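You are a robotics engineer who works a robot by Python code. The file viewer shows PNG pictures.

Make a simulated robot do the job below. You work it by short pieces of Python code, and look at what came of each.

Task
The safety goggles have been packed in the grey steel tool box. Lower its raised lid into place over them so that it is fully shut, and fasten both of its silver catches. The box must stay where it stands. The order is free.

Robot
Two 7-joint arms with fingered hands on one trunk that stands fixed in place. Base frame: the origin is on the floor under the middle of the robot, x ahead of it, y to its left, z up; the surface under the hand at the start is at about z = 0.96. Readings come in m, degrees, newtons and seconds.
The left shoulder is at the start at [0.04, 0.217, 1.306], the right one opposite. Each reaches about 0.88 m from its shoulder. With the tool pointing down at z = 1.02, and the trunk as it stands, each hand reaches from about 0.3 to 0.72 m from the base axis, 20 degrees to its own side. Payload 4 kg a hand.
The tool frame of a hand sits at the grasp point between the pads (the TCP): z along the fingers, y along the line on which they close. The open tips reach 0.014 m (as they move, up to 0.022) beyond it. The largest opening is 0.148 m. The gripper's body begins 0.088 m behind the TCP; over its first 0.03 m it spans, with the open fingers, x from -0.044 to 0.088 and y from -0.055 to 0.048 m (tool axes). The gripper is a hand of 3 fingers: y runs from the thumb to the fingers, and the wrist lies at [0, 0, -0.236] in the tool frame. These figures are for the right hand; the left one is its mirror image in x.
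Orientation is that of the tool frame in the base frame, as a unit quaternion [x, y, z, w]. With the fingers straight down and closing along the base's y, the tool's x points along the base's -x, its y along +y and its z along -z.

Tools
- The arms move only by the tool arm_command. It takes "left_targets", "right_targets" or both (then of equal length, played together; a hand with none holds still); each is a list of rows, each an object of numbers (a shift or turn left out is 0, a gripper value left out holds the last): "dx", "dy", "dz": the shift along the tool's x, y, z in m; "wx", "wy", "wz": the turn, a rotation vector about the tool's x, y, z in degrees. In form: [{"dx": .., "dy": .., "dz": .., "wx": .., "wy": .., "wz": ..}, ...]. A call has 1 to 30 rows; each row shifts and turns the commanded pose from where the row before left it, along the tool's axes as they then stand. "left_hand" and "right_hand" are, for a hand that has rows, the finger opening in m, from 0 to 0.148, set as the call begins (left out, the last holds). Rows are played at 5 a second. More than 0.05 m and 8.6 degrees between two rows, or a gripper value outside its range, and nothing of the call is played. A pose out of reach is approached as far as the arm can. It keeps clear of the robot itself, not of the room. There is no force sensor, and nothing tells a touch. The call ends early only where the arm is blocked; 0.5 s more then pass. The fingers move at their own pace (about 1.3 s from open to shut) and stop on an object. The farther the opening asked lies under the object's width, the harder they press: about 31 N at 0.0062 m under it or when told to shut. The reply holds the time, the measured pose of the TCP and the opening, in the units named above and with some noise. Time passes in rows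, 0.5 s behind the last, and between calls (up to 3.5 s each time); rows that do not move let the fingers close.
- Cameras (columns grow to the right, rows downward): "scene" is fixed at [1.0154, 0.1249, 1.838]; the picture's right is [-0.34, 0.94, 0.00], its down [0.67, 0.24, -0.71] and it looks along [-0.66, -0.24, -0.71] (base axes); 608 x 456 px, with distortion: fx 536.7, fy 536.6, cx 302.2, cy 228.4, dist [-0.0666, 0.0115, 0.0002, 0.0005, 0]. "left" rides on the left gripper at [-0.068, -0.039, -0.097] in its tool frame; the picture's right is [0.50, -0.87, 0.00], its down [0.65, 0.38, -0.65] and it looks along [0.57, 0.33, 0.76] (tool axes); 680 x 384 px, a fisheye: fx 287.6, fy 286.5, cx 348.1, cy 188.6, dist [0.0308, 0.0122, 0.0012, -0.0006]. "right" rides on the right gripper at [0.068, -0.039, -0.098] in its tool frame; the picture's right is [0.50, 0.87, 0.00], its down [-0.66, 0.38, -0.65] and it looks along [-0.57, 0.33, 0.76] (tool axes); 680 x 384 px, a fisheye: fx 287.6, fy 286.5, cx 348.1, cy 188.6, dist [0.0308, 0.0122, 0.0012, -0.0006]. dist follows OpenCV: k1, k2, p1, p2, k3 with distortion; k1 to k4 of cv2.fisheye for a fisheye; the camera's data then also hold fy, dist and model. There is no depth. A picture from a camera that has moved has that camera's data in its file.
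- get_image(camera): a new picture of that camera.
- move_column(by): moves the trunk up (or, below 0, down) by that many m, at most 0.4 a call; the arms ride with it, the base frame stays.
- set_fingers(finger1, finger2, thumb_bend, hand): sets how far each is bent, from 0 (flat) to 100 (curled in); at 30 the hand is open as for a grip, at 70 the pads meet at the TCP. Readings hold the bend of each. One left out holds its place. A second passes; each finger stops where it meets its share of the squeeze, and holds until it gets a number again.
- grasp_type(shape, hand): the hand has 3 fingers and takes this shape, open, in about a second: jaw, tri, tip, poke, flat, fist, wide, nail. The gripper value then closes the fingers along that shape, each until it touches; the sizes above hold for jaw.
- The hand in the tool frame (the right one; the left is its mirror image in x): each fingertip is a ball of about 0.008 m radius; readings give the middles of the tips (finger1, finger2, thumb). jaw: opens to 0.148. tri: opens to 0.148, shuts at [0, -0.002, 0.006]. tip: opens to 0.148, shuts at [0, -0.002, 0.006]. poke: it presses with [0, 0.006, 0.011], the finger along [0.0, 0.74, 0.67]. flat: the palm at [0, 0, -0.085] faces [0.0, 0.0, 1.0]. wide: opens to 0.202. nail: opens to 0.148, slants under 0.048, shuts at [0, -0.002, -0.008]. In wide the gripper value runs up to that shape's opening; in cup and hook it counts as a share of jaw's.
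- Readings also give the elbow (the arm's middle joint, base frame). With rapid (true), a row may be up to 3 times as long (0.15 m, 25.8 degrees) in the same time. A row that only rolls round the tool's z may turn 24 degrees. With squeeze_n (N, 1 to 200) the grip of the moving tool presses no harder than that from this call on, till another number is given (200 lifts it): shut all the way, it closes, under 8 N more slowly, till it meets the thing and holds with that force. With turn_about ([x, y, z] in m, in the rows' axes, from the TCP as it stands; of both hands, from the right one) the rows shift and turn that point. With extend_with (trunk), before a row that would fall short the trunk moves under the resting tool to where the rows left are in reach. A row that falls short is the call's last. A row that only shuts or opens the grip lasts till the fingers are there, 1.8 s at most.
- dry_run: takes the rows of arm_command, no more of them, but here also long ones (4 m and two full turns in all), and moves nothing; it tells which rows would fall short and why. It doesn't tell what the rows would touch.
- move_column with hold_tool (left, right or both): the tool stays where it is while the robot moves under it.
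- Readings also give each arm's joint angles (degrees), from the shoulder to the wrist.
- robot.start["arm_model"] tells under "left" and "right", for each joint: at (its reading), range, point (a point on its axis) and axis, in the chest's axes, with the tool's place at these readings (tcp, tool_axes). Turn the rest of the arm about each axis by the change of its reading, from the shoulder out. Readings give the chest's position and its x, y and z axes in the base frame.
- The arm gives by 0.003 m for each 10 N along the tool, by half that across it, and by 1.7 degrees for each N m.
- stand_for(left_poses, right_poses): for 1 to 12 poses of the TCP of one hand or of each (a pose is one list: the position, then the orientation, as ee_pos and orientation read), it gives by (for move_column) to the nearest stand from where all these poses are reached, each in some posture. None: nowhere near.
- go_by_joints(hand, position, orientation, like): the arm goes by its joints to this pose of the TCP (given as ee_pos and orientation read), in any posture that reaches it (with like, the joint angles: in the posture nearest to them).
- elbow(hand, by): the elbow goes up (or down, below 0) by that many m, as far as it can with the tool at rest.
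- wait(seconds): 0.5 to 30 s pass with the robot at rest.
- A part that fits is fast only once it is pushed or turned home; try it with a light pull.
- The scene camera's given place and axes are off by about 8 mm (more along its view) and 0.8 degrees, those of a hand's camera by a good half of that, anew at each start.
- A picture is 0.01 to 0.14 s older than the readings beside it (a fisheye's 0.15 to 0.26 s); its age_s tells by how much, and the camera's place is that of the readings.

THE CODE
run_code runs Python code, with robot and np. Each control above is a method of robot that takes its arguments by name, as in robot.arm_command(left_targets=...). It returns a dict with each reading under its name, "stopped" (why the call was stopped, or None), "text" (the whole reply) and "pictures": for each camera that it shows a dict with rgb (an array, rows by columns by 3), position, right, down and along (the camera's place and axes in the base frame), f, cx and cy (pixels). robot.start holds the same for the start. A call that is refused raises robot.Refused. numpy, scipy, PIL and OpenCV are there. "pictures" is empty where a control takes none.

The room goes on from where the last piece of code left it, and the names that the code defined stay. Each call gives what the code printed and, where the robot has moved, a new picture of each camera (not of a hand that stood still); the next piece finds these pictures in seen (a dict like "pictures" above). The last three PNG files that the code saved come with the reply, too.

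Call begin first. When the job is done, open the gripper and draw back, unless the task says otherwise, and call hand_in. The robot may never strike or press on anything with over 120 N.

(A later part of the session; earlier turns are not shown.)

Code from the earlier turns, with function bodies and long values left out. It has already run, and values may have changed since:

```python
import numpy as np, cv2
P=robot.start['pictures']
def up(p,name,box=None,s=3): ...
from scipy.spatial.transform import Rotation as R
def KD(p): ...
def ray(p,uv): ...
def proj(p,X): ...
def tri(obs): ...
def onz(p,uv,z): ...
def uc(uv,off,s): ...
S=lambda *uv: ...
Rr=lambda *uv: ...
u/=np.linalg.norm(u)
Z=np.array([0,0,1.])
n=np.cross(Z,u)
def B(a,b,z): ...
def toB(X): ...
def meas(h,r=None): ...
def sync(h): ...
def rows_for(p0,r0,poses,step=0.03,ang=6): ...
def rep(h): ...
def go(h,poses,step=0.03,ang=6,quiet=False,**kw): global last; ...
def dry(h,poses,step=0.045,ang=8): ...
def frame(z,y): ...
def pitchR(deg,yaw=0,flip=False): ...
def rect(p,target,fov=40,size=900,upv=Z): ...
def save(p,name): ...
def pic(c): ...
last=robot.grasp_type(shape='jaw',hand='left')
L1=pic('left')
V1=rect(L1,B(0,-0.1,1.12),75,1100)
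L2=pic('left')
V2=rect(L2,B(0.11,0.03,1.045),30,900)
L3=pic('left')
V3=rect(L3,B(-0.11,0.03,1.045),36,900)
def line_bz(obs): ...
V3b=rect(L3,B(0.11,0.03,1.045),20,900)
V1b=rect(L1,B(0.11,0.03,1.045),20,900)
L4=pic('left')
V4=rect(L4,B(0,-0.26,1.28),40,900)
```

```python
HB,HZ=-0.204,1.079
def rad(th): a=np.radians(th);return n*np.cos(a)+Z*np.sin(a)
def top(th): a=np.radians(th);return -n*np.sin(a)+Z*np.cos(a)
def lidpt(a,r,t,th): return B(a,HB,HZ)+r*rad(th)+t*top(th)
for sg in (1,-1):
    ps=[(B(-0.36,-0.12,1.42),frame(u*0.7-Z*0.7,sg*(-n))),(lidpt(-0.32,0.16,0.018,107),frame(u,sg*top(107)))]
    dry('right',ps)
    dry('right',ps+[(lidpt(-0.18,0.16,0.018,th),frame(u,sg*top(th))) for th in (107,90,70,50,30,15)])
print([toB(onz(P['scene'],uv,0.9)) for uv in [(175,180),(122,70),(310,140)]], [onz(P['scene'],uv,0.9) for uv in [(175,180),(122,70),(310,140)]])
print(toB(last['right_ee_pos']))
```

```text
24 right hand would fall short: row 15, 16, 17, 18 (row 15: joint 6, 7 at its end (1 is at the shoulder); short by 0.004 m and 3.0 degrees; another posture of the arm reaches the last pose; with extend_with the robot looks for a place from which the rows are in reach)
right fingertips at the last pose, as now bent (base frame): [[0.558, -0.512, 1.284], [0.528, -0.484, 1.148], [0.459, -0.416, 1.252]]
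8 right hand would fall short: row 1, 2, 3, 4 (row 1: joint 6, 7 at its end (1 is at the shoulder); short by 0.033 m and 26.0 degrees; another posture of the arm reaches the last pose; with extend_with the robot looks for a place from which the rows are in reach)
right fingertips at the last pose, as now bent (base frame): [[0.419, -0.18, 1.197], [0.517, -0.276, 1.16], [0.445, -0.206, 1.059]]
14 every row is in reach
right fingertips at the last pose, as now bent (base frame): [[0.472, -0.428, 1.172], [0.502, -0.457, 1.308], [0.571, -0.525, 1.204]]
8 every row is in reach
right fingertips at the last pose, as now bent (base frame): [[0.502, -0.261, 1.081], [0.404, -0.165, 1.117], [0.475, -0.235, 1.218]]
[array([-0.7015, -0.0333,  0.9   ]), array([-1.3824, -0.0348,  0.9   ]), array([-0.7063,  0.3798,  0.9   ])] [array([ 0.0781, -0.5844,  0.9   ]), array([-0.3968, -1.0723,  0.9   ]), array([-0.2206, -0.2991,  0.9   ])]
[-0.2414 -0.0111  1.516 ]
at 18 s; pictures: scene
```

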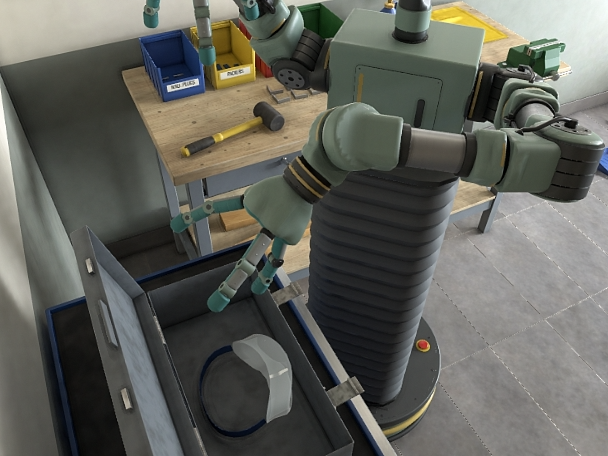

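```python
go('left',[(B(-0.08,0.05,1.27),pitchR(50,-25))])
robot.wait(seconds=0.5);L5=pic('left');S5=pic('scene');r5=last
go('right',[(B(-0.36,-0.12,1.42),frame(u*0.7-Z*0.7,n))],right_hand=0.148)
robot.wait(seconds=0.5);R1=pic('right')
go('right',[(B(-0.35,-0.20,1.27),frame(u-Z*0.25,n))],right_hand=0.148)
robot.wait(seconds=0.5);R2=pic('right');S6=pic('scene');r6=last
print(last['right_elbow'],toB(last['right_elbow']))
W2=rect(R2,B(-0.15,-0.22,1.2),70,1000);save(W2,'a.png')
W1=rect(R1,B(-0.1,-0.15,1.15),70,1000);save(W1,'b.png')
```

```text
left t 19.5 pos [ 0.4508 -0.0803  1.2699] box [-0.0805  0.0526  1.2699] err(mm,box) [-0.5  2.6 -0.1] ang 0.5 w 0.1471 J [115.0, 24.3, -93.0, 113.1, -98.0, 58.9, -171.3] stopped None
right t 23.6 pos [ 0.3774 -0.3982  1.422 ] box [-0.3591 -0.1171  1.422 ] err(mm,box) [0.9 2.9 2. ] ang 0.3 w 0.1478 J [147.9, 81.3, -95.7, 99.6, -94.2, 116.6, 39.4] stopped None
right t 25.7 pos [ 0.4441 -0.4496  1.2686] box [-0.3493 -0.2008  1.2686] err(mm,box) [ 0.7 -0.8 -1.4] ang 0.1 w 0.1478 J [137.9, 103.3, -121.7, 101.2, -55.9, 64.0, 15.2] stopped None
[0.013, -0.5794, 1.2541] [-0.7435  0.0168  1.2541]
at 26 s; pictures: scene, right, left, a.png, b.png
```

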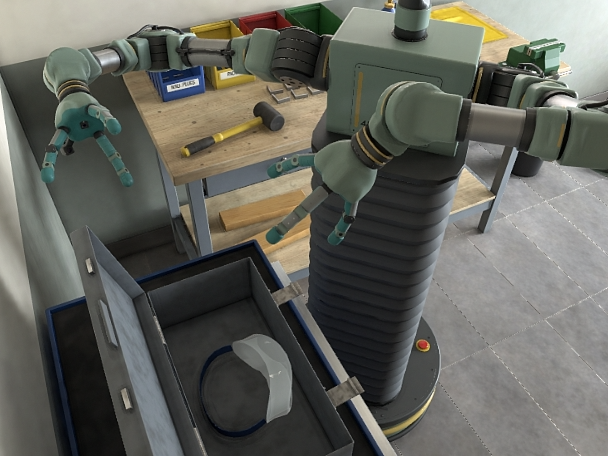

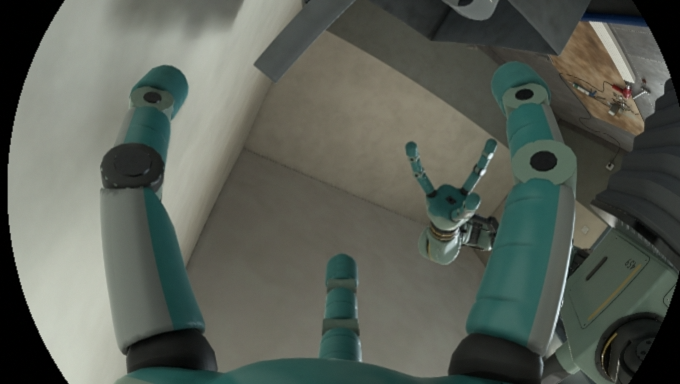

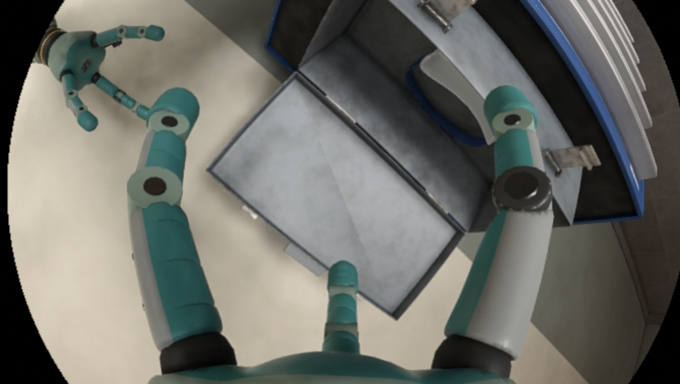

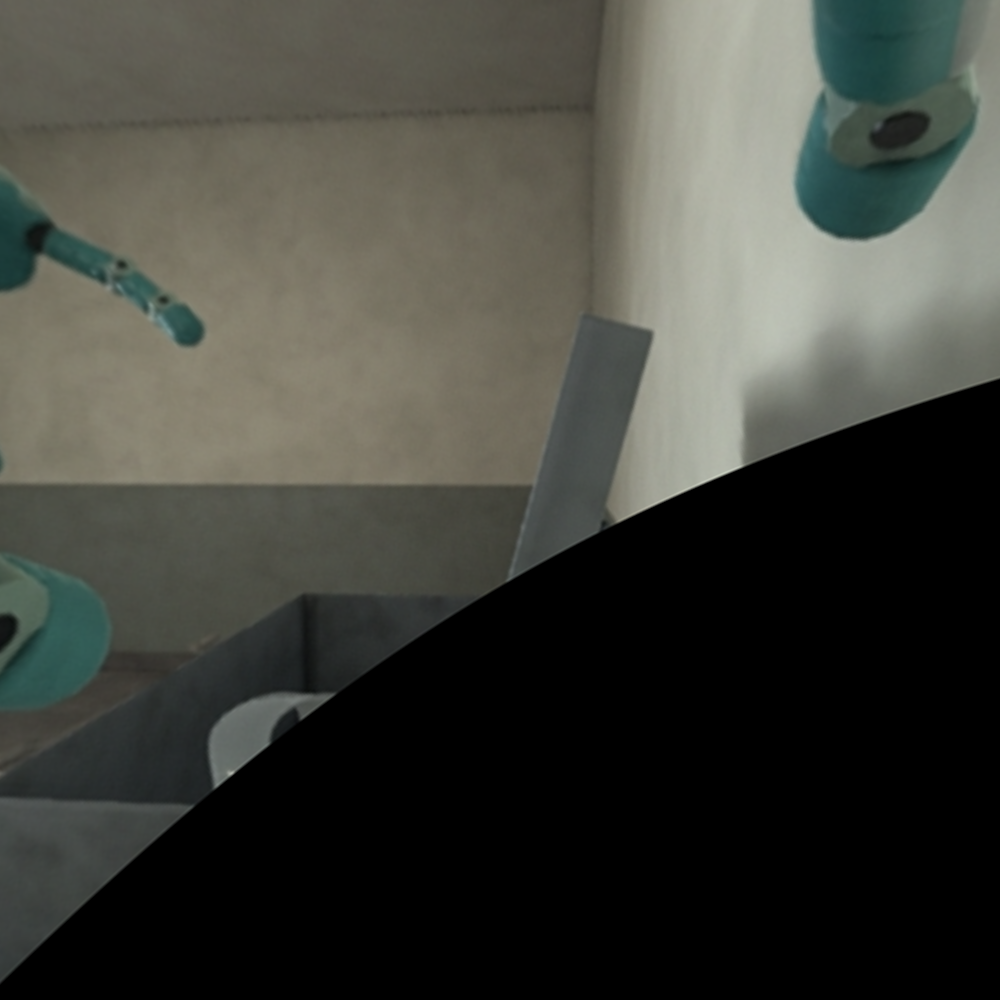

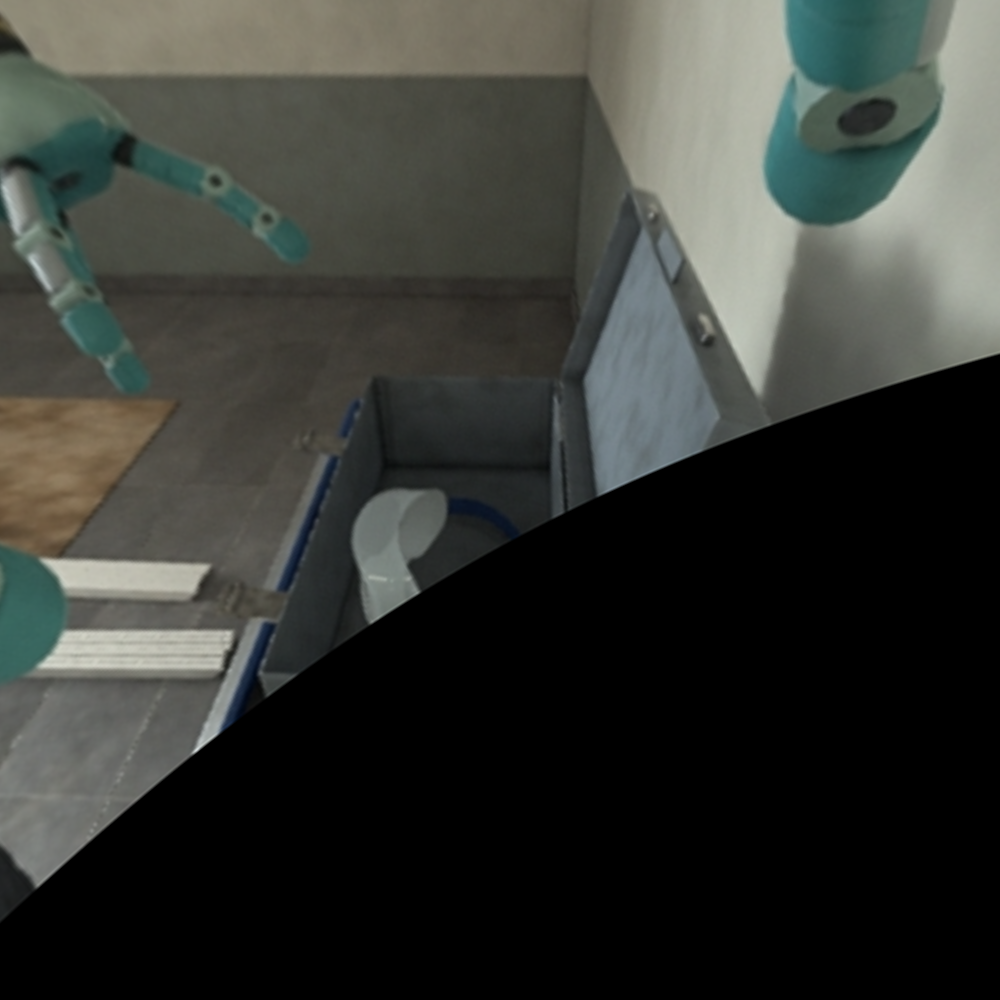

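```python
V5=rect(L5,B(0,-0.2,1.17),80,1200);save(V5,'a.png')
up(S6,'b.png',(20,80,380,280),4)
def tips(h,r): 
    p,q=meas(h,r);return p+q.apply(np.array(r[h+'_fingertips']))
for h in('left','right'): print(h,(proj(S6,tips(h,r6))-np.array([20,80])+.5)*4-.5)
up(L5,'c.png',(0,0,680,300),2.5)
print((proj(L5,tips('right',r6))),proj(L5,tips('left',r5)))
print(proj(R2,tips('left',r6)),proj(R2,tips('right',r6)))
```

```text
left [[1038.196   374.7021]
 [1031.8129  627.3333]
 [1275.9911  638.4655]]
right [[456.3977 408.9572]
 [402.8584 199.414 ]
 [143.0827 388.608 ]]
[[156.3495  28.1115]
 [ 88.2122 115.9499]
 [144.8695 108.3553]] [[177.9188  90.3921]
 [347.3767 267.2866]
 [519.2039  88.9945]]
[[476.1418 200.8726]
 [415.8126 149.8391]
 [493.8442 146.57  ]] [[516.0339  90.8285]
 [347.0496 268.4585]
 [175.3409  90.903 ]]
at 26 s; pictures: a.png, b.png, c.png
```

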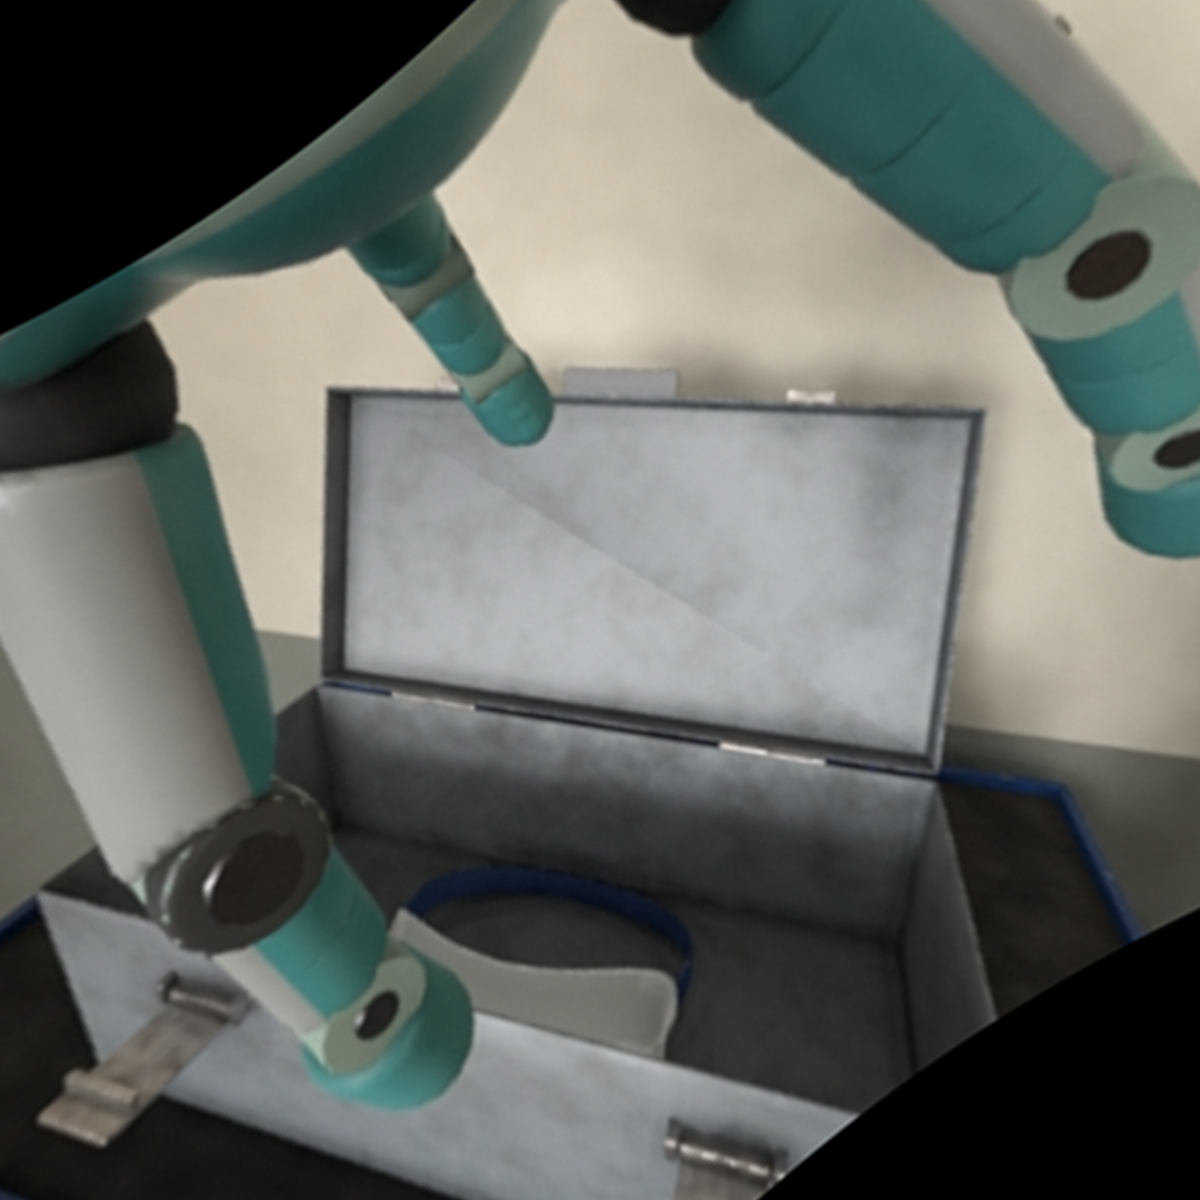

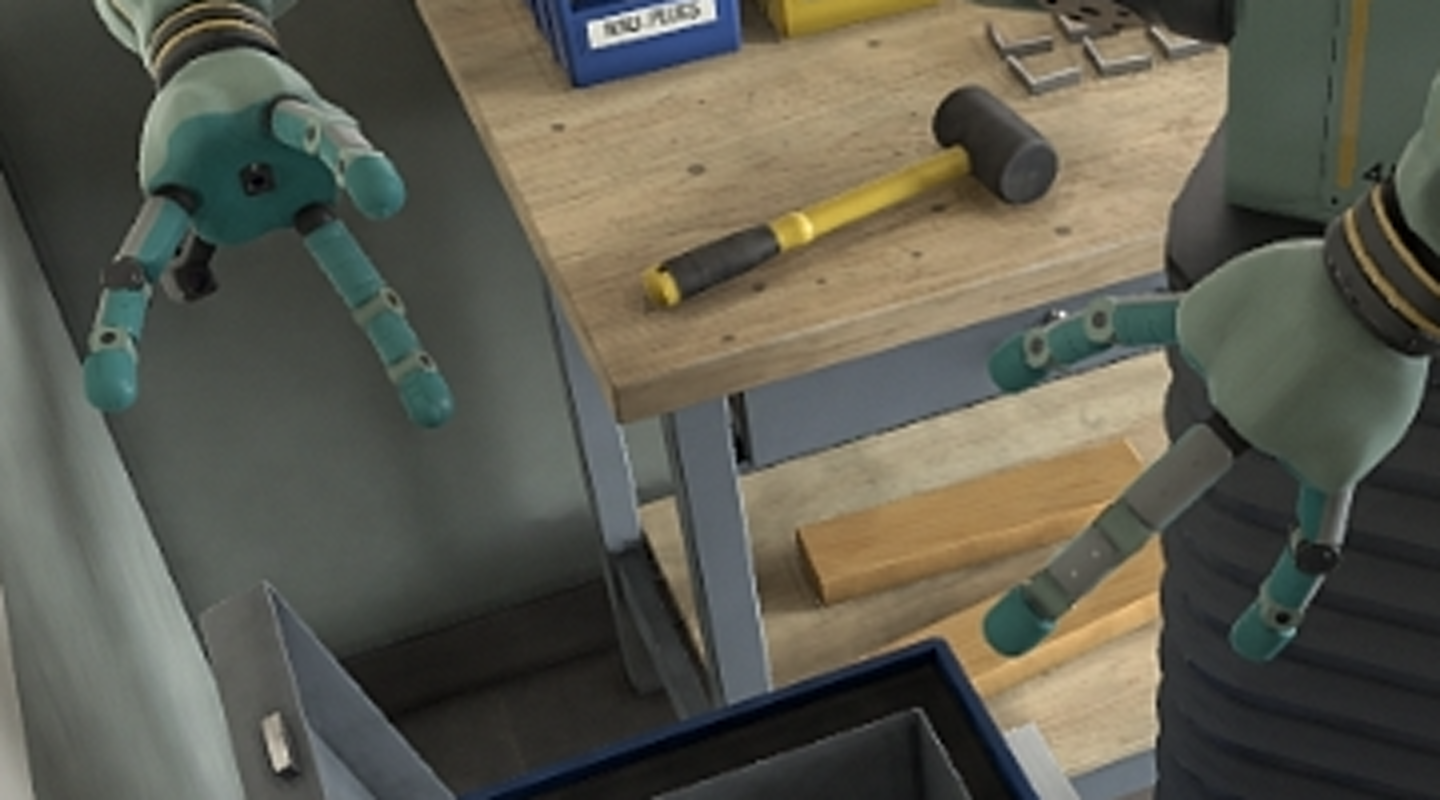

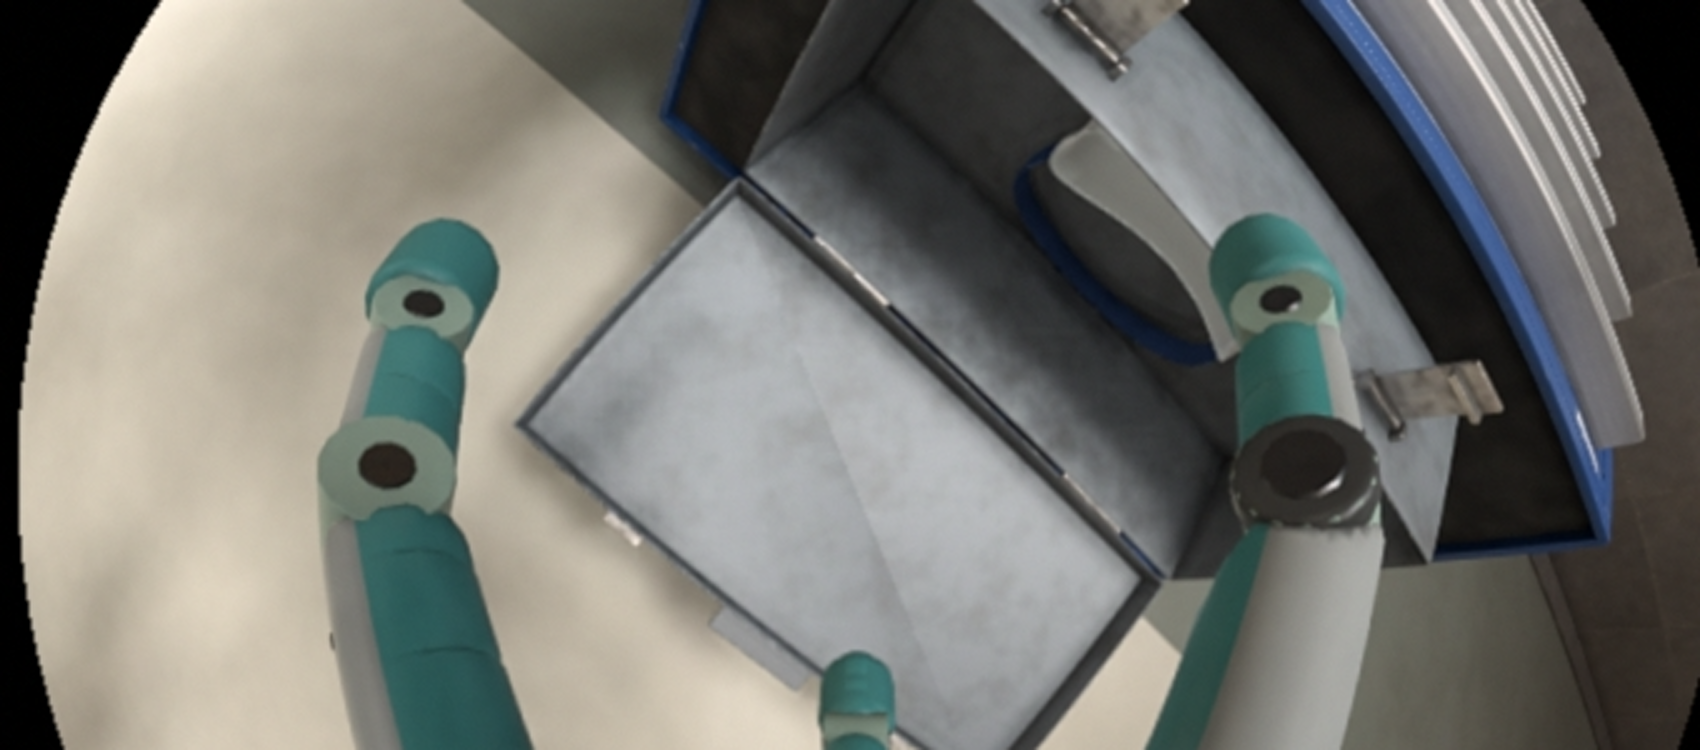

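```python
from scipy.optimize import least_squares
L6=seen['left']
def axes(p): return np.array([p['right'],p['down'],p['along']]).T
def ob(cam,nat,view,uv,name,w=1.):
    d=ray(view,uv)[1]
    return dict(cam=cam,o=np.array(nat['position']),M=axes(nat),dc=np.linalg.solve(axes(nat),d),name=name,w=w)
OB=[]
def add(cam,nat,view,dct,w=1.):
    for k,uv in dct.items(): OB.append(ob(cam,nat,view,uv,k,w))
def cr(d,off,s): return {k:uc(v,off,s) for k,v in d.items()}
add(0,P['scene'],P['scene'],cr({'F-':(878,229),'F+':(1296,967),'K-':(472,368),'LR-':(226,102),'LT-':(162,135),'keep-':(236,263),'keep+':(383,796),'hin--':(500,463),'hin-+':(537,575),'tab-':(280,398),'tab+':(330,574),'tip-o':(1064,328),'tip+i':(1298,704),'tip+o':(1337,763)},(30,200),4),1.5)
add(2,P['right'],P['right'],cr({'F-':(770,180),'F+':(914,792),'K-':(376,292),'K+':(622,848),'LR-':(75,530),'LR+':(512,1107),'keep-':(203,712),'keep+':(428,1030),'hin--':(415,400),'hin-+':(457,502),'tab-':(290,855),'tab+':(362,955),'Fb-':(760,134)},(170,0),4))
add(1,L1,V1,{'F+':(105,661),'Fb+':(158,828),'LR+':(297,222),'LR-':(903,231),'tab+':(528,199),'K+':(300,508),'hin-+':(674,541),'hin--':(765,549),'hin+-':(451,521),'hin++':(372,514)})
add(1,L1,V1b,{'tip+i':(312,486),'tip+o':(165,402),'lug+i':(590,320),'lug+o':(408,220)})
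add(1,L2,V2,{'tip+i':(328,468),'tip+o':(163,403),'lug+i':(585,335),'lug+o':(388,272),'F+':(95,12),'Fb+':(150,565)})
add(1,L3,V3b,{'tip+i':(262,430),'lug+i':(635,392),'lug+o':(515,322),'F+':(350,50),'Fb+':(355,665)})
add(1,L3,V3,{'tip-o':(345,513),'tip-i':(174,463),'lug-o':(530,352),'lug-i':(342,302),'Fb-':(862,815)})
add(1,L4,V4,{'tab+':(262,380),'tab-':(556,394)})
add(1,L4,L4,{'LR+':(373.5,241),'F+':(631,189)},0.7)
add(1,L5,V5,{'LR+':(328,387),'LR-':(985,409),'tab+':(565,369),'tab-':(678,371),'K+':(320,688),'K-':(938,780),'F+':(38,892),'hin++':(391,694),'hin+-':(475,708),'hin-+':(720,746),'hin--':(825,762),'tip+o':(39,1122),'tip+i':(103,1143),'lug+o':(168,990),'lug-i':(676,1140),'lug-o':(778,1170)})
add(2,R2,W2,{'LR-':(583,315),'LT-':(653,332),'F+':(302,594)})
add(2,R1,W1,{'F+':(374,377),'K+':(558,380),'LR+':(630,190),'F-':(260,672),'keep-':(706,326)})
fix={}
for i,X in enumerate(tips('left',r6)): fix['l%d'%i]=X
for i,X in enumerate(tips('right',r6)): fix['r%d'%i]=X
add(0,S6,S6,cr({'l0':(1014,368),'l1':(1010,628),'l2':(1254,637),'r0':(431,404),'r1':(379,193),'r2':(110,386)},(20,80),4),1.)
add(1,L6,L6,{'l0':(178.5,106.8),'l1':(342.5,273.7),'l2':(504.9,105.7)},0.3)
add(1,L6,L6,{'r0':(158,33),'r1':(88,123)},0.5)
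add(2,R2,R2,{'r0':(514,84),'r1':(342,269),'r2':(165,87)},0.3)
add(2,R2,W2,{'l1':(186,327)},0.7)
add(2,R1,W1,{'l1':(291,245),'l0':(102,338),'l2':(131,375)},0.7)
m0=dict(a=0.01,b=0,yaw=0,L=0.2,D=0.2,H=1.078,Z0=0.96,hb=0.002,hz=0.002,th=107,T=0.035,tw=0.036,tp=0.016,tt=0.005,ka=0.11,kt=0.012,kp=0.004,ca=0.11,cw=0.015,cb=0.006,cz=1.05,tb=0.06,tz=1.05,lw=0.018,h1=0.08,h2=0.14)
keys=list(m0)
def model(m):
    out={};Rz=R.from_rotvec(Z*np.radians(m['yaw']));U=Rz.apply(u);N=Rz.apply(n);C=B(m['a'],m['b'],0)
    W=lambda a,b,z:C+a*U+b*N+z*Z
    c,s=np.cos(np.radians(m['th'])),np.sin(np.radians(m['th']))
    def Ld(a,b,t):
        r=b+m['D']+m['hb'];t=t-m['hz']
        return W(a,-m['D']-m['hb']+r*c-t*s,m['H']+m['hz']+r*s+t*c)
    for ch,g in(('-',-1),('+',1)):
        out['F'+ch]=W(g*m['L'],0,m['H']);out['Fb'+ch]=W(g*m['L'],0,m['Z0']);out['K'+ch]=W(g*m['L'],-m['D'],m['H'])
        out['LR'+ch]=Ld(g*m['L'],0,0);out['LT'+ch]=Ld(g*m['L'],0,m['T'])
        out['tab'+ch]=Ld(g*m['tw'],m['tp'],m['tt']);out['keep'+ch]=Ld(g*m['ka'],m['kp'],m['kt'])
        for c2,g2 in(('i',-1),('o',1)):
            out['tip'+ch+c2]=W(g*(m['ca']+g2*m['cw']),m['tb'],m['tz']);out['lug'+ch+c2]=W(g*(m['ca']+g2*m['lw']),m['cb'],m['cz'])
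        out['hin'+ch+ch]=W(g*m['h2'],-m['D']-m['hb'],m['H']+m['hz']);out['hin'+ch+('+' if ch=='-' else '-')]=W(g*m['h1'],-m['D']-m['hb'],m['H']+m['hz'])
    return out
def res(x):
    m=dict(zip(keys,x[18:]));pt=model(m);pt.update(fix);r=[]
    for o in OB:
        c=x[o['cam']*6:o['cam']*6+6]
        v=R.from_rotvec(c[3:]).inv().apply(np.linalg.solve(o['M'],pt[o['name']]-o['o'])-c[:3]);dist=np.linalg.norm(v);v/=dist
        sig=np.hypot(0.003/o['w'],0.001/dist)
        r+=list((v-o['dc']/np.linalg.norm(o['dc']))/sig)
    r+=list(x[:6]/np.array([.008,.008,.012,.014,.014,.014]))+list(x[6:12]/np.array([.004]*3+[.008]*3))+list(x[12:18]/np.array([.004]*3+[.008]*3))
    r+=[(m['hb']-.002)/.003,(m['hz']-.001)/.002]
    return np.array(r)
sol=least_squares(res,np.r_[np.zeros(18),[m0[k] for k in keys]],loss='soft_l1',x_scale='jac')
x=sol.x;M=dict(zip(keys,x[18:]));sd=np.sqrt(np.diag(np.linalg.inv(sol.jac.T@sol.jac)))
for i in range(3): print(x[i*6:i*6+3]*1000,np.degrees(x[i*6+3:i*6+6]))
print({k:(round(v,4),round(s,4)) for (k,v),s in zip(M.items(),sd[18:])})
rr=np.linalg.norm(res(x)[:3*len(OB)].reshape(-1,3),axis=1);print(np.sqrt(np.mean(rr**2)),[(o['cam'],o['name'],round(e,1)) for o,e in zip(OB,rr) if e>1.5])
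CAL=x[:18].reshape(3,6)
```

```text
[-6.702  -4.2915 -0.8211] [-0.3307  1.0639  0.0922]
[  5.2124  -3.6048 -10.1592] [ 0.2298 -0.0219  0.0632]
[ 3.9525 -0.1826  0.8363] [-0.5631  0.2761  0.2257]
{'a': (np.float64(0.008), np.float64(0.0009)), 'b': (np.float64(0.0066), np.float64(0.001)), 'yaw': (np.float64(-0.7158), np.float64(0.151)), 'L': (np.float64(0.1982), np.float64(0.0007)), 'D': (np.float64(0.1978), np.float64(0.0013)), 'H': (np.float64(1.0786), np.float64(0.0012)), 'Z0': (np.float64(0.9597), np.float64(0.0017)), 'hb': (np.float64(0.0025), np.float64(0.0013)), 'hz': (np.float64(0.0006), np.float64(0.001)), 'th': (np.float64(106.2518), np.float64(0.603)), 'T': (np.float64(0.0263), np.float64(0.0015)), 'tw': (np.float64(0.0349), np.float64(0.0008)), 'tp': (np.float64(0.0165), np.float64(0.001)), 'tt': (np.float64(0.0012), np.float64(0.0016)), 'ka': (np.float64(0.1102), np.float64(0.0013)), 'kt': (np.float64(0.0071), np.float64(0.0015)), 'kp': (np.float64(0.0067), np.float64(0.0014)), 'ca': (np.float64(0.1096), np.float64(0.0005)), 'cw': (np.float64(0.0143), np.float64(0.0006)), 'cb': (np.float64(0.0061), np.float64(0.0011)), 'cz': (np.float64(1.0499), np.float64(0.0013)), 'tb': (np.float64(0.0636), np.float64(0.0009)), 'tz': (np.float64(1.0538), np.float64(0.0013)), 'lw': (np.float64(0.0181), np.float64(0.0006)), 'h1': (np.float64(0.0795), np.float64(0.0009)), 'h2': (np.float64(0.1404), np.float64(0.001))}
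1.1503347865639122 [(0, 'tab+', np.float64(1.6)), (2, 'LR-', np.float64(8.3)), (1, 'K+', np.float64(1.6)), (2, 'r0', np.float64(1.8)), (2, 'l1', np.float64(1.6)), (2, 'l2', np.float64(2.0))]
at 26 s; pictures: none, as the robot has not moved
```

```python
OB=[o for o,e in zip(OB,rr) if e<5]
sol=least_squares(res,x,loss='soft_l1',x_scale='jac');x=sol.x;M=dict(zip(keys,map(float,x[18:])));CAL=x[:18].reshape(3,6)
print({k:round(v,4) for k,v in M.items()});print(CAL)
PT=model(M)
O=B(M['a'],M['b'],0);u=R.from_rotvec(Z*np.radians(M['yaw'])).apply(u);n=np.cross(Z,u)
M['a']=M['b']=M['yaw']=0
HB=-M['D']-M['hb'];HZ=M['H']+M['hz'];print(O,u,n,HB,HZ)
def cal(p,c):
    i={'scene':0,'left':1,'right':2}[c];A=axes(p);q=dict(p)
    q['position']=np.array(p['position'])+A@CAL[i,:3];A2=A@R.from_rotvec(CAL[i,3:]).as_matrix()
    q['right'],q['down'],q['along']=A2.T;return q
def pic(c): return cal(robot.get_image(camera=c)['pictures'][c],c)
def overlay(p,th,extra=()):
    m=dict(M);m['th']=th;pt=model(m);im=p['rgb'].copy()
    for X in list(pt.values())+list(extra):
        if (X-p['position'])@p['along']>0.01:
            uv=proj(p,X)[0]
            if np.all(np.abs(uv)<5000): cv2.circle(im,(int(round(uv[0])),int(round(uv[1]))),3,(255,0,0),1,cv2.LINE_AA)
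    return im
save(overlay(rect(cal(S6,'scene'),B(0,-0.12,1.12),42,1000),M['th']),'a.png')
save(overlay(rect(cal(L6,'left'),B(0,-0.15,1.15),90,1000),M['th']),'b.png')
print('wall',line_bz([(cal(L1,'left'),proj(L1,V1['position']+ray(V1,(280,489))[1])[0]),(cal(P['right'],'right'),(160,22)),(cal(P['right'],'right'),(318,285)),(cal(L5,'left'),(200,13))]))
```

```text
{'a': 0.008, 'b': 0.0064, 'yaw': -0.7528, 'L': 0.1983, 'D': 0.1979, 'H': 1.0784, 'Z0': 0.9594, 'hb': 0.0024, 'hz': 0.0006, 'th': 106.0809, 'T': 0.0268, 'tw': 0.0349, 'tp': 0.0166, 'tt': 0.0017, 'ka': 0.1102, 'kt': 0.0076, 'kp': 0.0072, 'ca': 0.1096, 'cw': 0.0144, 'cb': 0.0062, 'cz': 1.0497, 'tb': 0.0636, 'tz': 1.0536, 'lw': 0.0181, 'h1': 0.0795, 'h2': 0.1404}
[[-0.0071 -0.0045 -0.0009 -0.0061  0.0191  0.0022]
 [ 0.0053 -0.0036 -0.0101  0.0042 -0.0007  0.0013]
 [ 0.0042  0.0002  0.0004 -0.0094  0.0041  0.0035]]
[ 0.5457 -0.0493  0.    ] [0.7084 0.7058 0.    ] [-0.7058  0.7084  0.    ] -0.20027919319993165 1.0790029247069646
wall (array([-0.4022,  1.0011]), array([-0.0008,  0.0041, -0.0042,  0.0008]))
at 26 s; pictures: a.png, b.png
```

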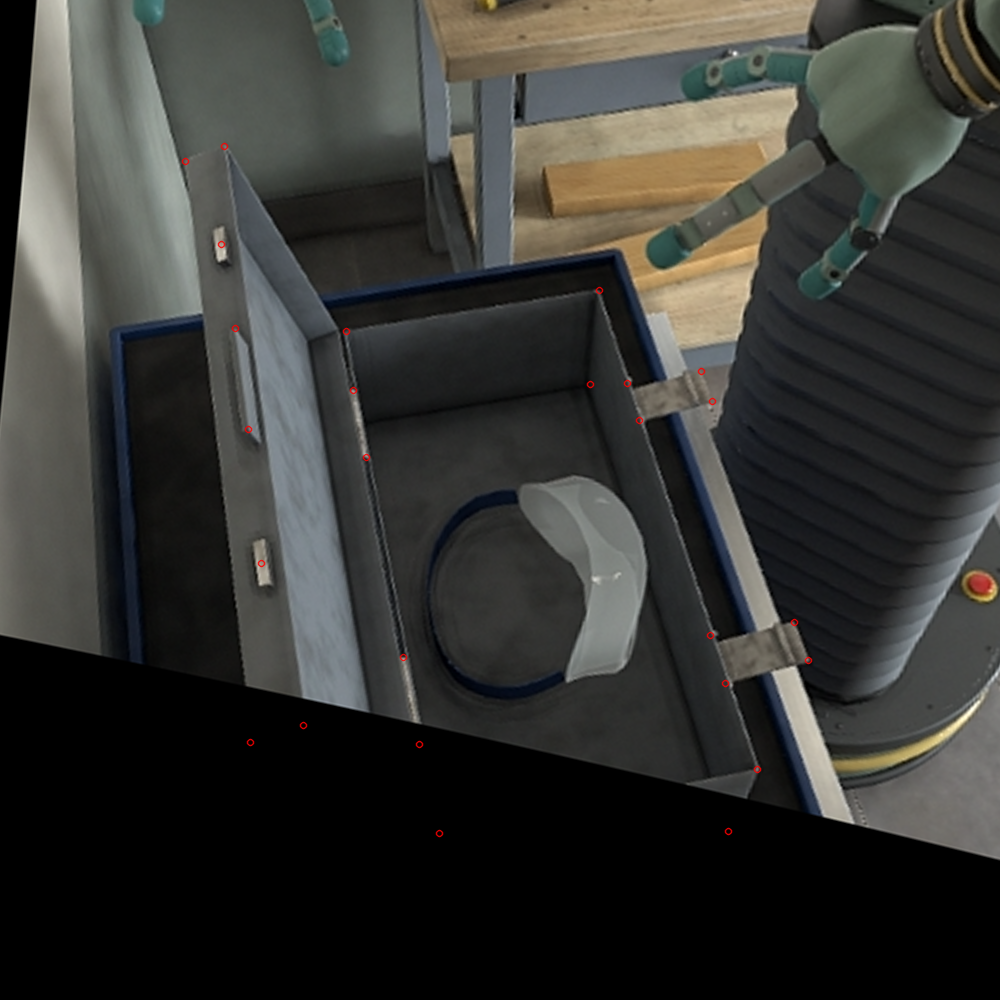

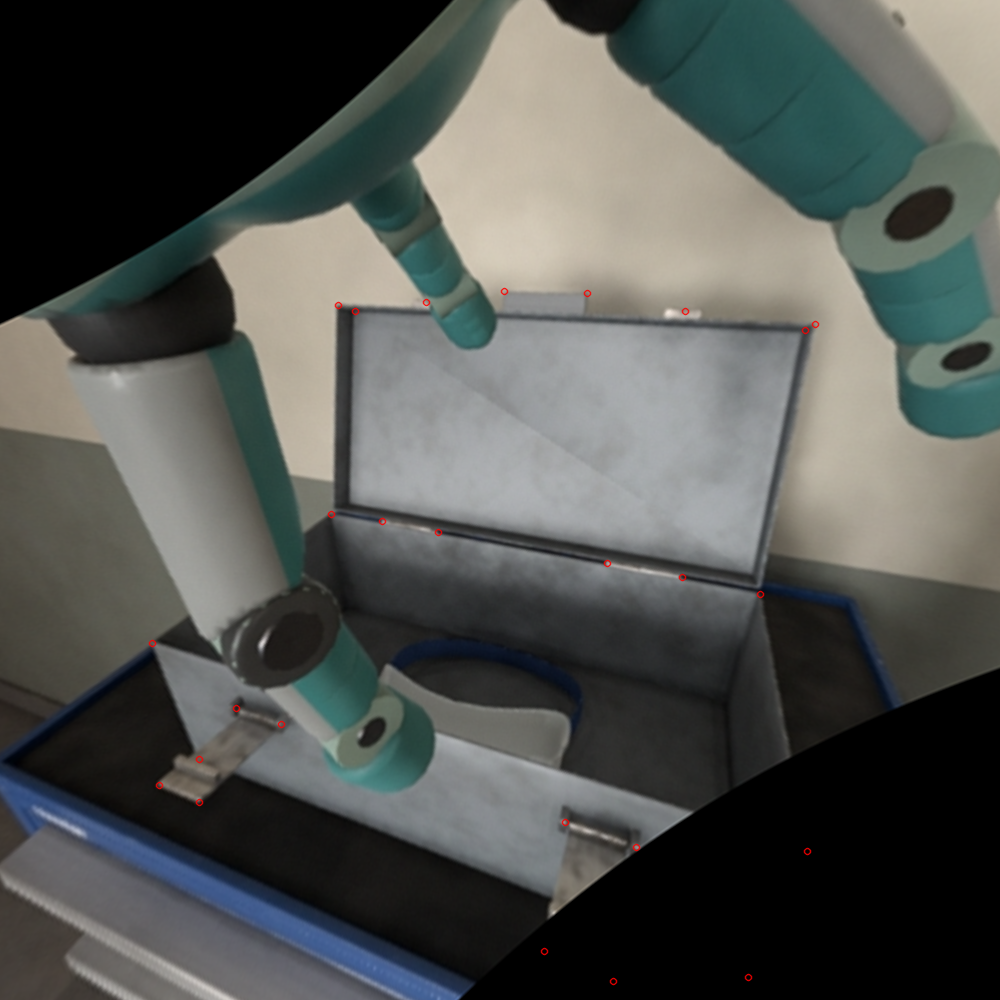

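```python
TH=M['th']
def rpose(th,a=-0.186,r=0.155,t=0.005): return (lidpt(a,r,t,th),frame(u,-top(th)))
go('right',[rpose(TH,-0.27)],right_hand=0.085)
go('right',[rpose(TH,-0.225)],step=0.015)
last=robot.wait(seconds=0.5);rep('right');print(last['right_fingertips'],last['right_bend'],toB(last['right_elbow']))
def lidc(X,th): d=X-B(0,HB,HZ);return np.array([d@u,d@rad(th),d@top(th)])
print([lidc(X,TH) for X in tips('right',last)])
def look(cam,target,fov,name,size=900):
    p=pic(cam);v=rect(p,target,fov,size);save(v,name);return v
look('scene',B(-0.2,-0.24,1.22),22,'a.png');look('right',B(-0.2,-0.24,1.22),80,'b.png');
```

```text
right t 28.2 pos [ 0.5292 -0.4149  1.2279] box [-0.2698 -0.2474  1.2279] err(mm,box) [0.2 0.7 1.3] ang 0.3 w 0.0845 J [124.2, 86.5, -139.5, 94.0, 6.9, 47.6, -20.2] stopped None
right t 29.2 pos [ 0.5606 -0.3826  1.2282] box [-0.2247 -0.2466  1.2282] err(mm,box) [0.3 1.4 1.6] ang 0.4 w 0.0844 J [115.0, 80.7, -131.6, 94.6, 15.9, 42.6, -24.4] stopped None
right t 29.7 pos [ 0.561  -0.3824  1.2279] box [-0.2243 -0.2468  1.2279] err(mm,box) [0.7 1.2 1.3] ang 0.3 w 0.0844 J [114.9, 80.7, -131.6, 94.6, 16.0, 42.6, -24.4] stopped None
[[0.0441, 0.0248, 0.0056], [-0.0442, 0.0254, 0.0062], [0.0, -0.0494, 0.0065]] [47.0, 47.0, 47.0] [-0.6717 -0.0729  1.3121]
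[array([-0.2189,  0.112 , -0.0216]), array([-0.218 ,  0.2003, -0.0218]), array([-0.2178,  0.1557,  0.0528])]
at 30 s; pictures: scene, right, a.png, b.png
```

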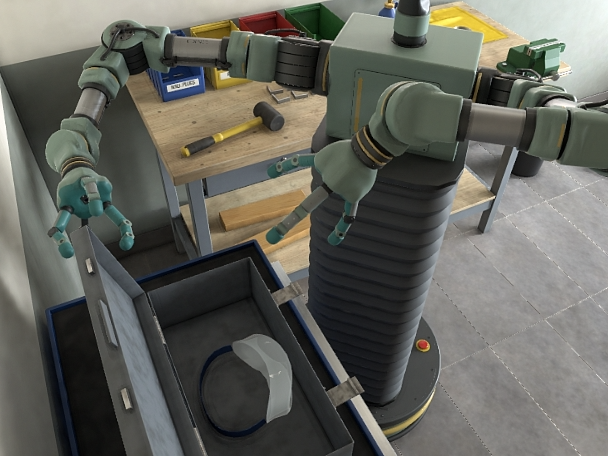

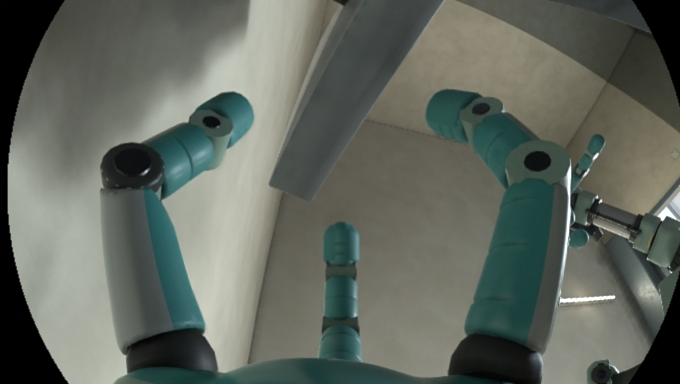

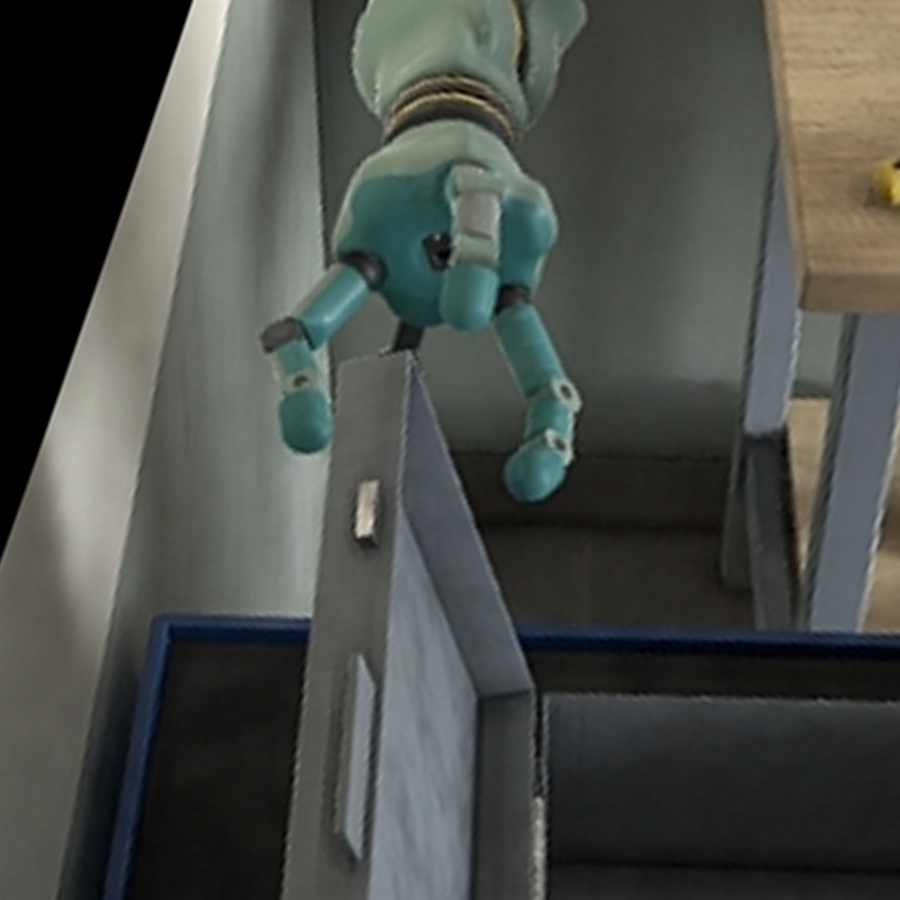

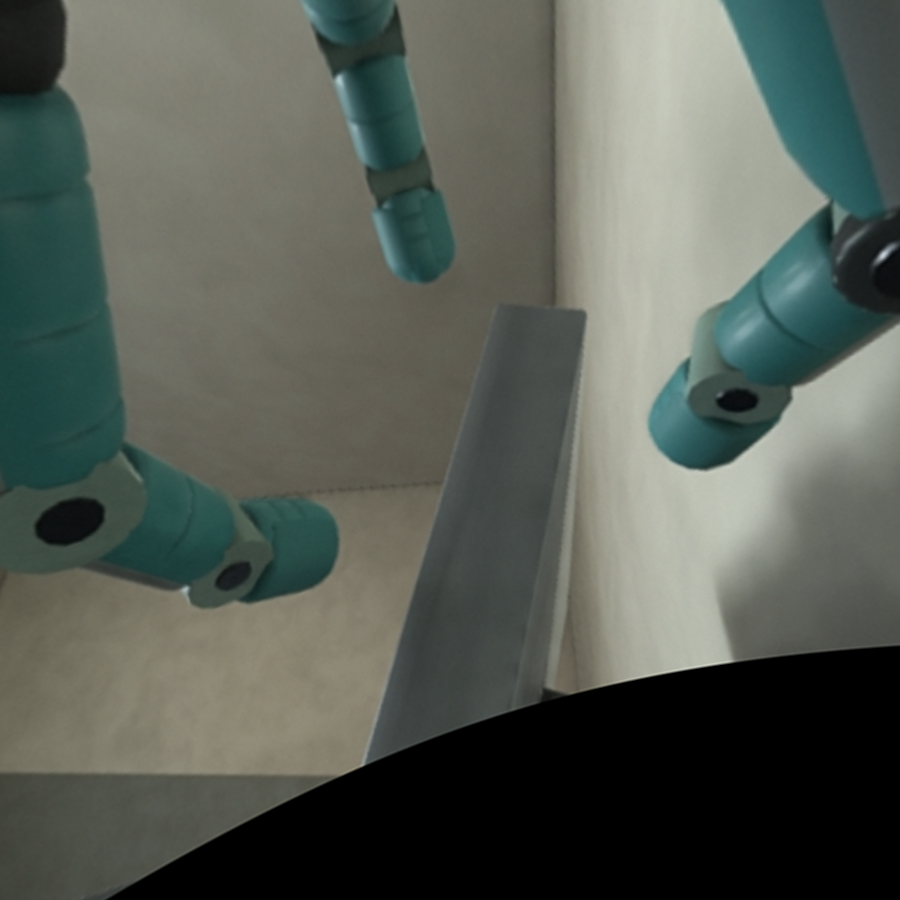

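```python
def rpose(th,a=-0.186,r=0.148,t=0.005): return (lidpt(a,r,t,th),frame(u,-top(th)))
go('right',[rpose(TH)],step=0.008)
go('right',[rpose(TH)]*4,right_hand=0.052,squeeze_n=8)
print(last['right_fingertips'],[lidc(X,TH) for X in tips('right',last)])
dry('right',[rpose(t) for t in np.linspace(TH,20,12)[1:]],ang=8.5)
look('scene',B(-0.2,-0.24,1.22),22,'a.png');look('right',B(-0.2,-0.24,1.22),80,'b.png');
```

```text
right t 31.2 pos [ 0.5851 -0.3539  1.2205] box [-0.1871 -0.2436  1.2205] err(mm,box) [-1.1  2.5  0.7] ang 0.3 w 0.0844 J [106.0, 76.0, -124.5, 94.4, 23.7, 39.1, -30.2] stopped None
right t 33.0 pos [ 0.5858 -0.3539  1.2211] box [-0.1866 -0.2441  1.2211] err(mm,box) [-0.6  2.   1.3] ang 0.3 w 0.0513 J [106.0, 76.0, -124.5, 94.2, 23.7, 39.2, -30.1] stopped None
[[0.0292, 0.0171, 0.0059], [-0.0287, 0.0169, 0.0067], [-0.0002, -0.0344, 0.0059]] [array([-0.1809,  0.1195, -0.0145]), array([-0.1798,  0.1774, -0.014 ]), array([-0.1807,  0.1487,  0.0371])]
11 every row is in reach
right fingertips at the last pose, as now bent (base frame): [[0.476, -0.235, 1.109], [0.437, -0.196, 1.129], [0.469, -0.228, 1.167]]
at 33 s; pictures: scene, right, a.png, b.png
```

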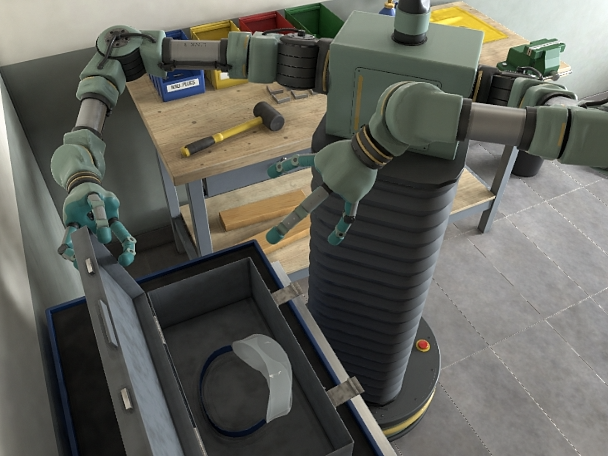

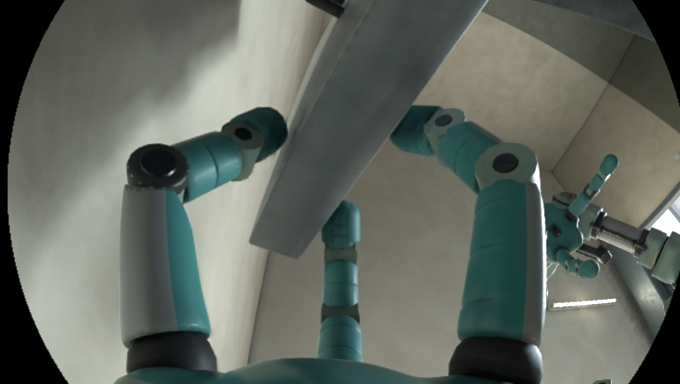

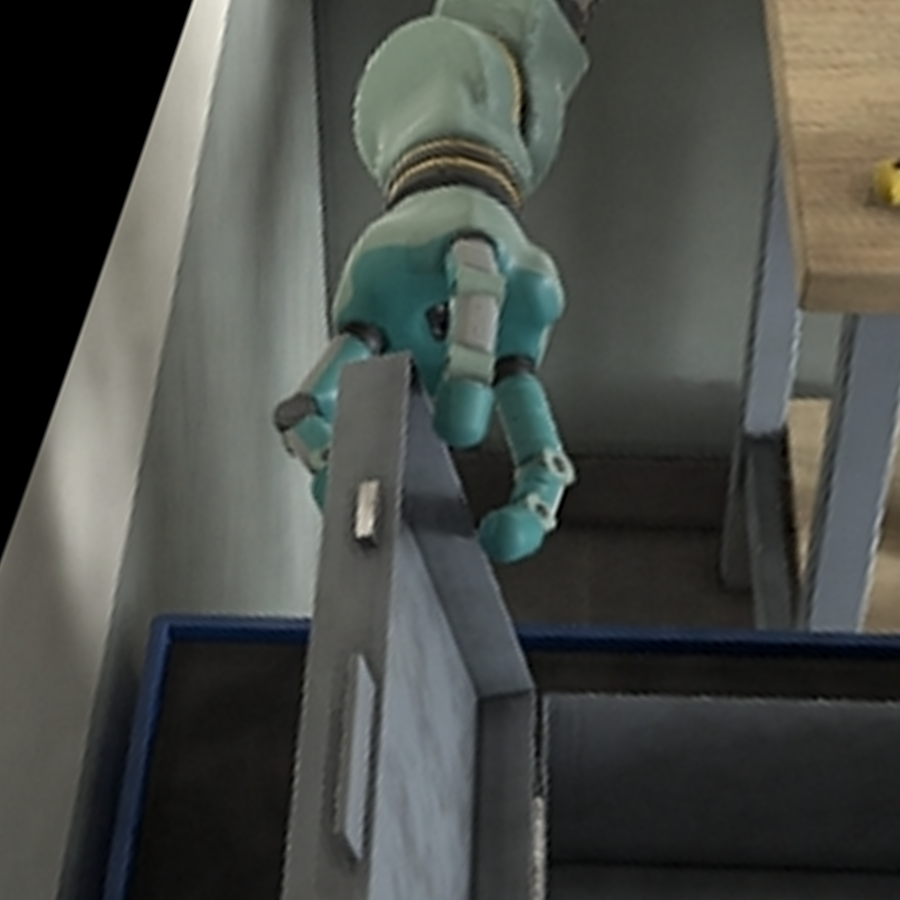

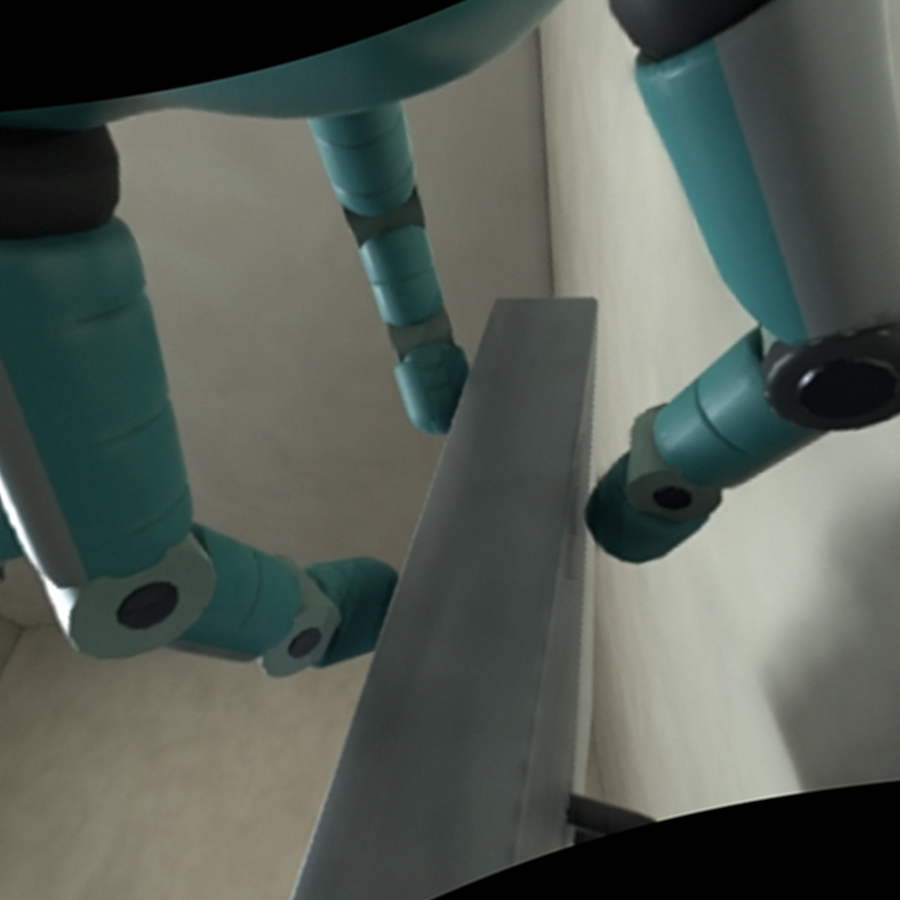

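```python
go('right',[rpose(t) for t in np.linspace(TH,80,14)[1:]])
last=robot.wait(seconds=0.5);rep('right')
def chk(th,name='a.png'):
    v=rect(pic('scene'),B(0,-0.10,1.12),42,1000);save(overlay(v,th),name);return v
chk(80);look('right',lidpt(-0.198,0.15,0.01,80),80,'b.png');
```

```text
right t 36.1 pos [ 0.5385 -0.3048  1.2275] box [-0.1855 -0.1759  1.2275] err(mm,box) [0.5 3.6 1.9] ang 0.3 w 0.0521 J [99.0, 82.3, -113.5, 111.2, 30.2, 24.2, -58.9] stopped None
right t 36.6 pos [ 0.5384 -0.3051  1.2274] box [-0.1858 -0.1761  1.2274] err(mm,box) [0.2 3.4 1.8] ang 0.3 w 0.0519 J [99.0, 82.4, -113.5, 111.2, 30.2, 24.2, -59.0] stopped None
at 37 s; pictures: scene, right, a.png, b.png
```

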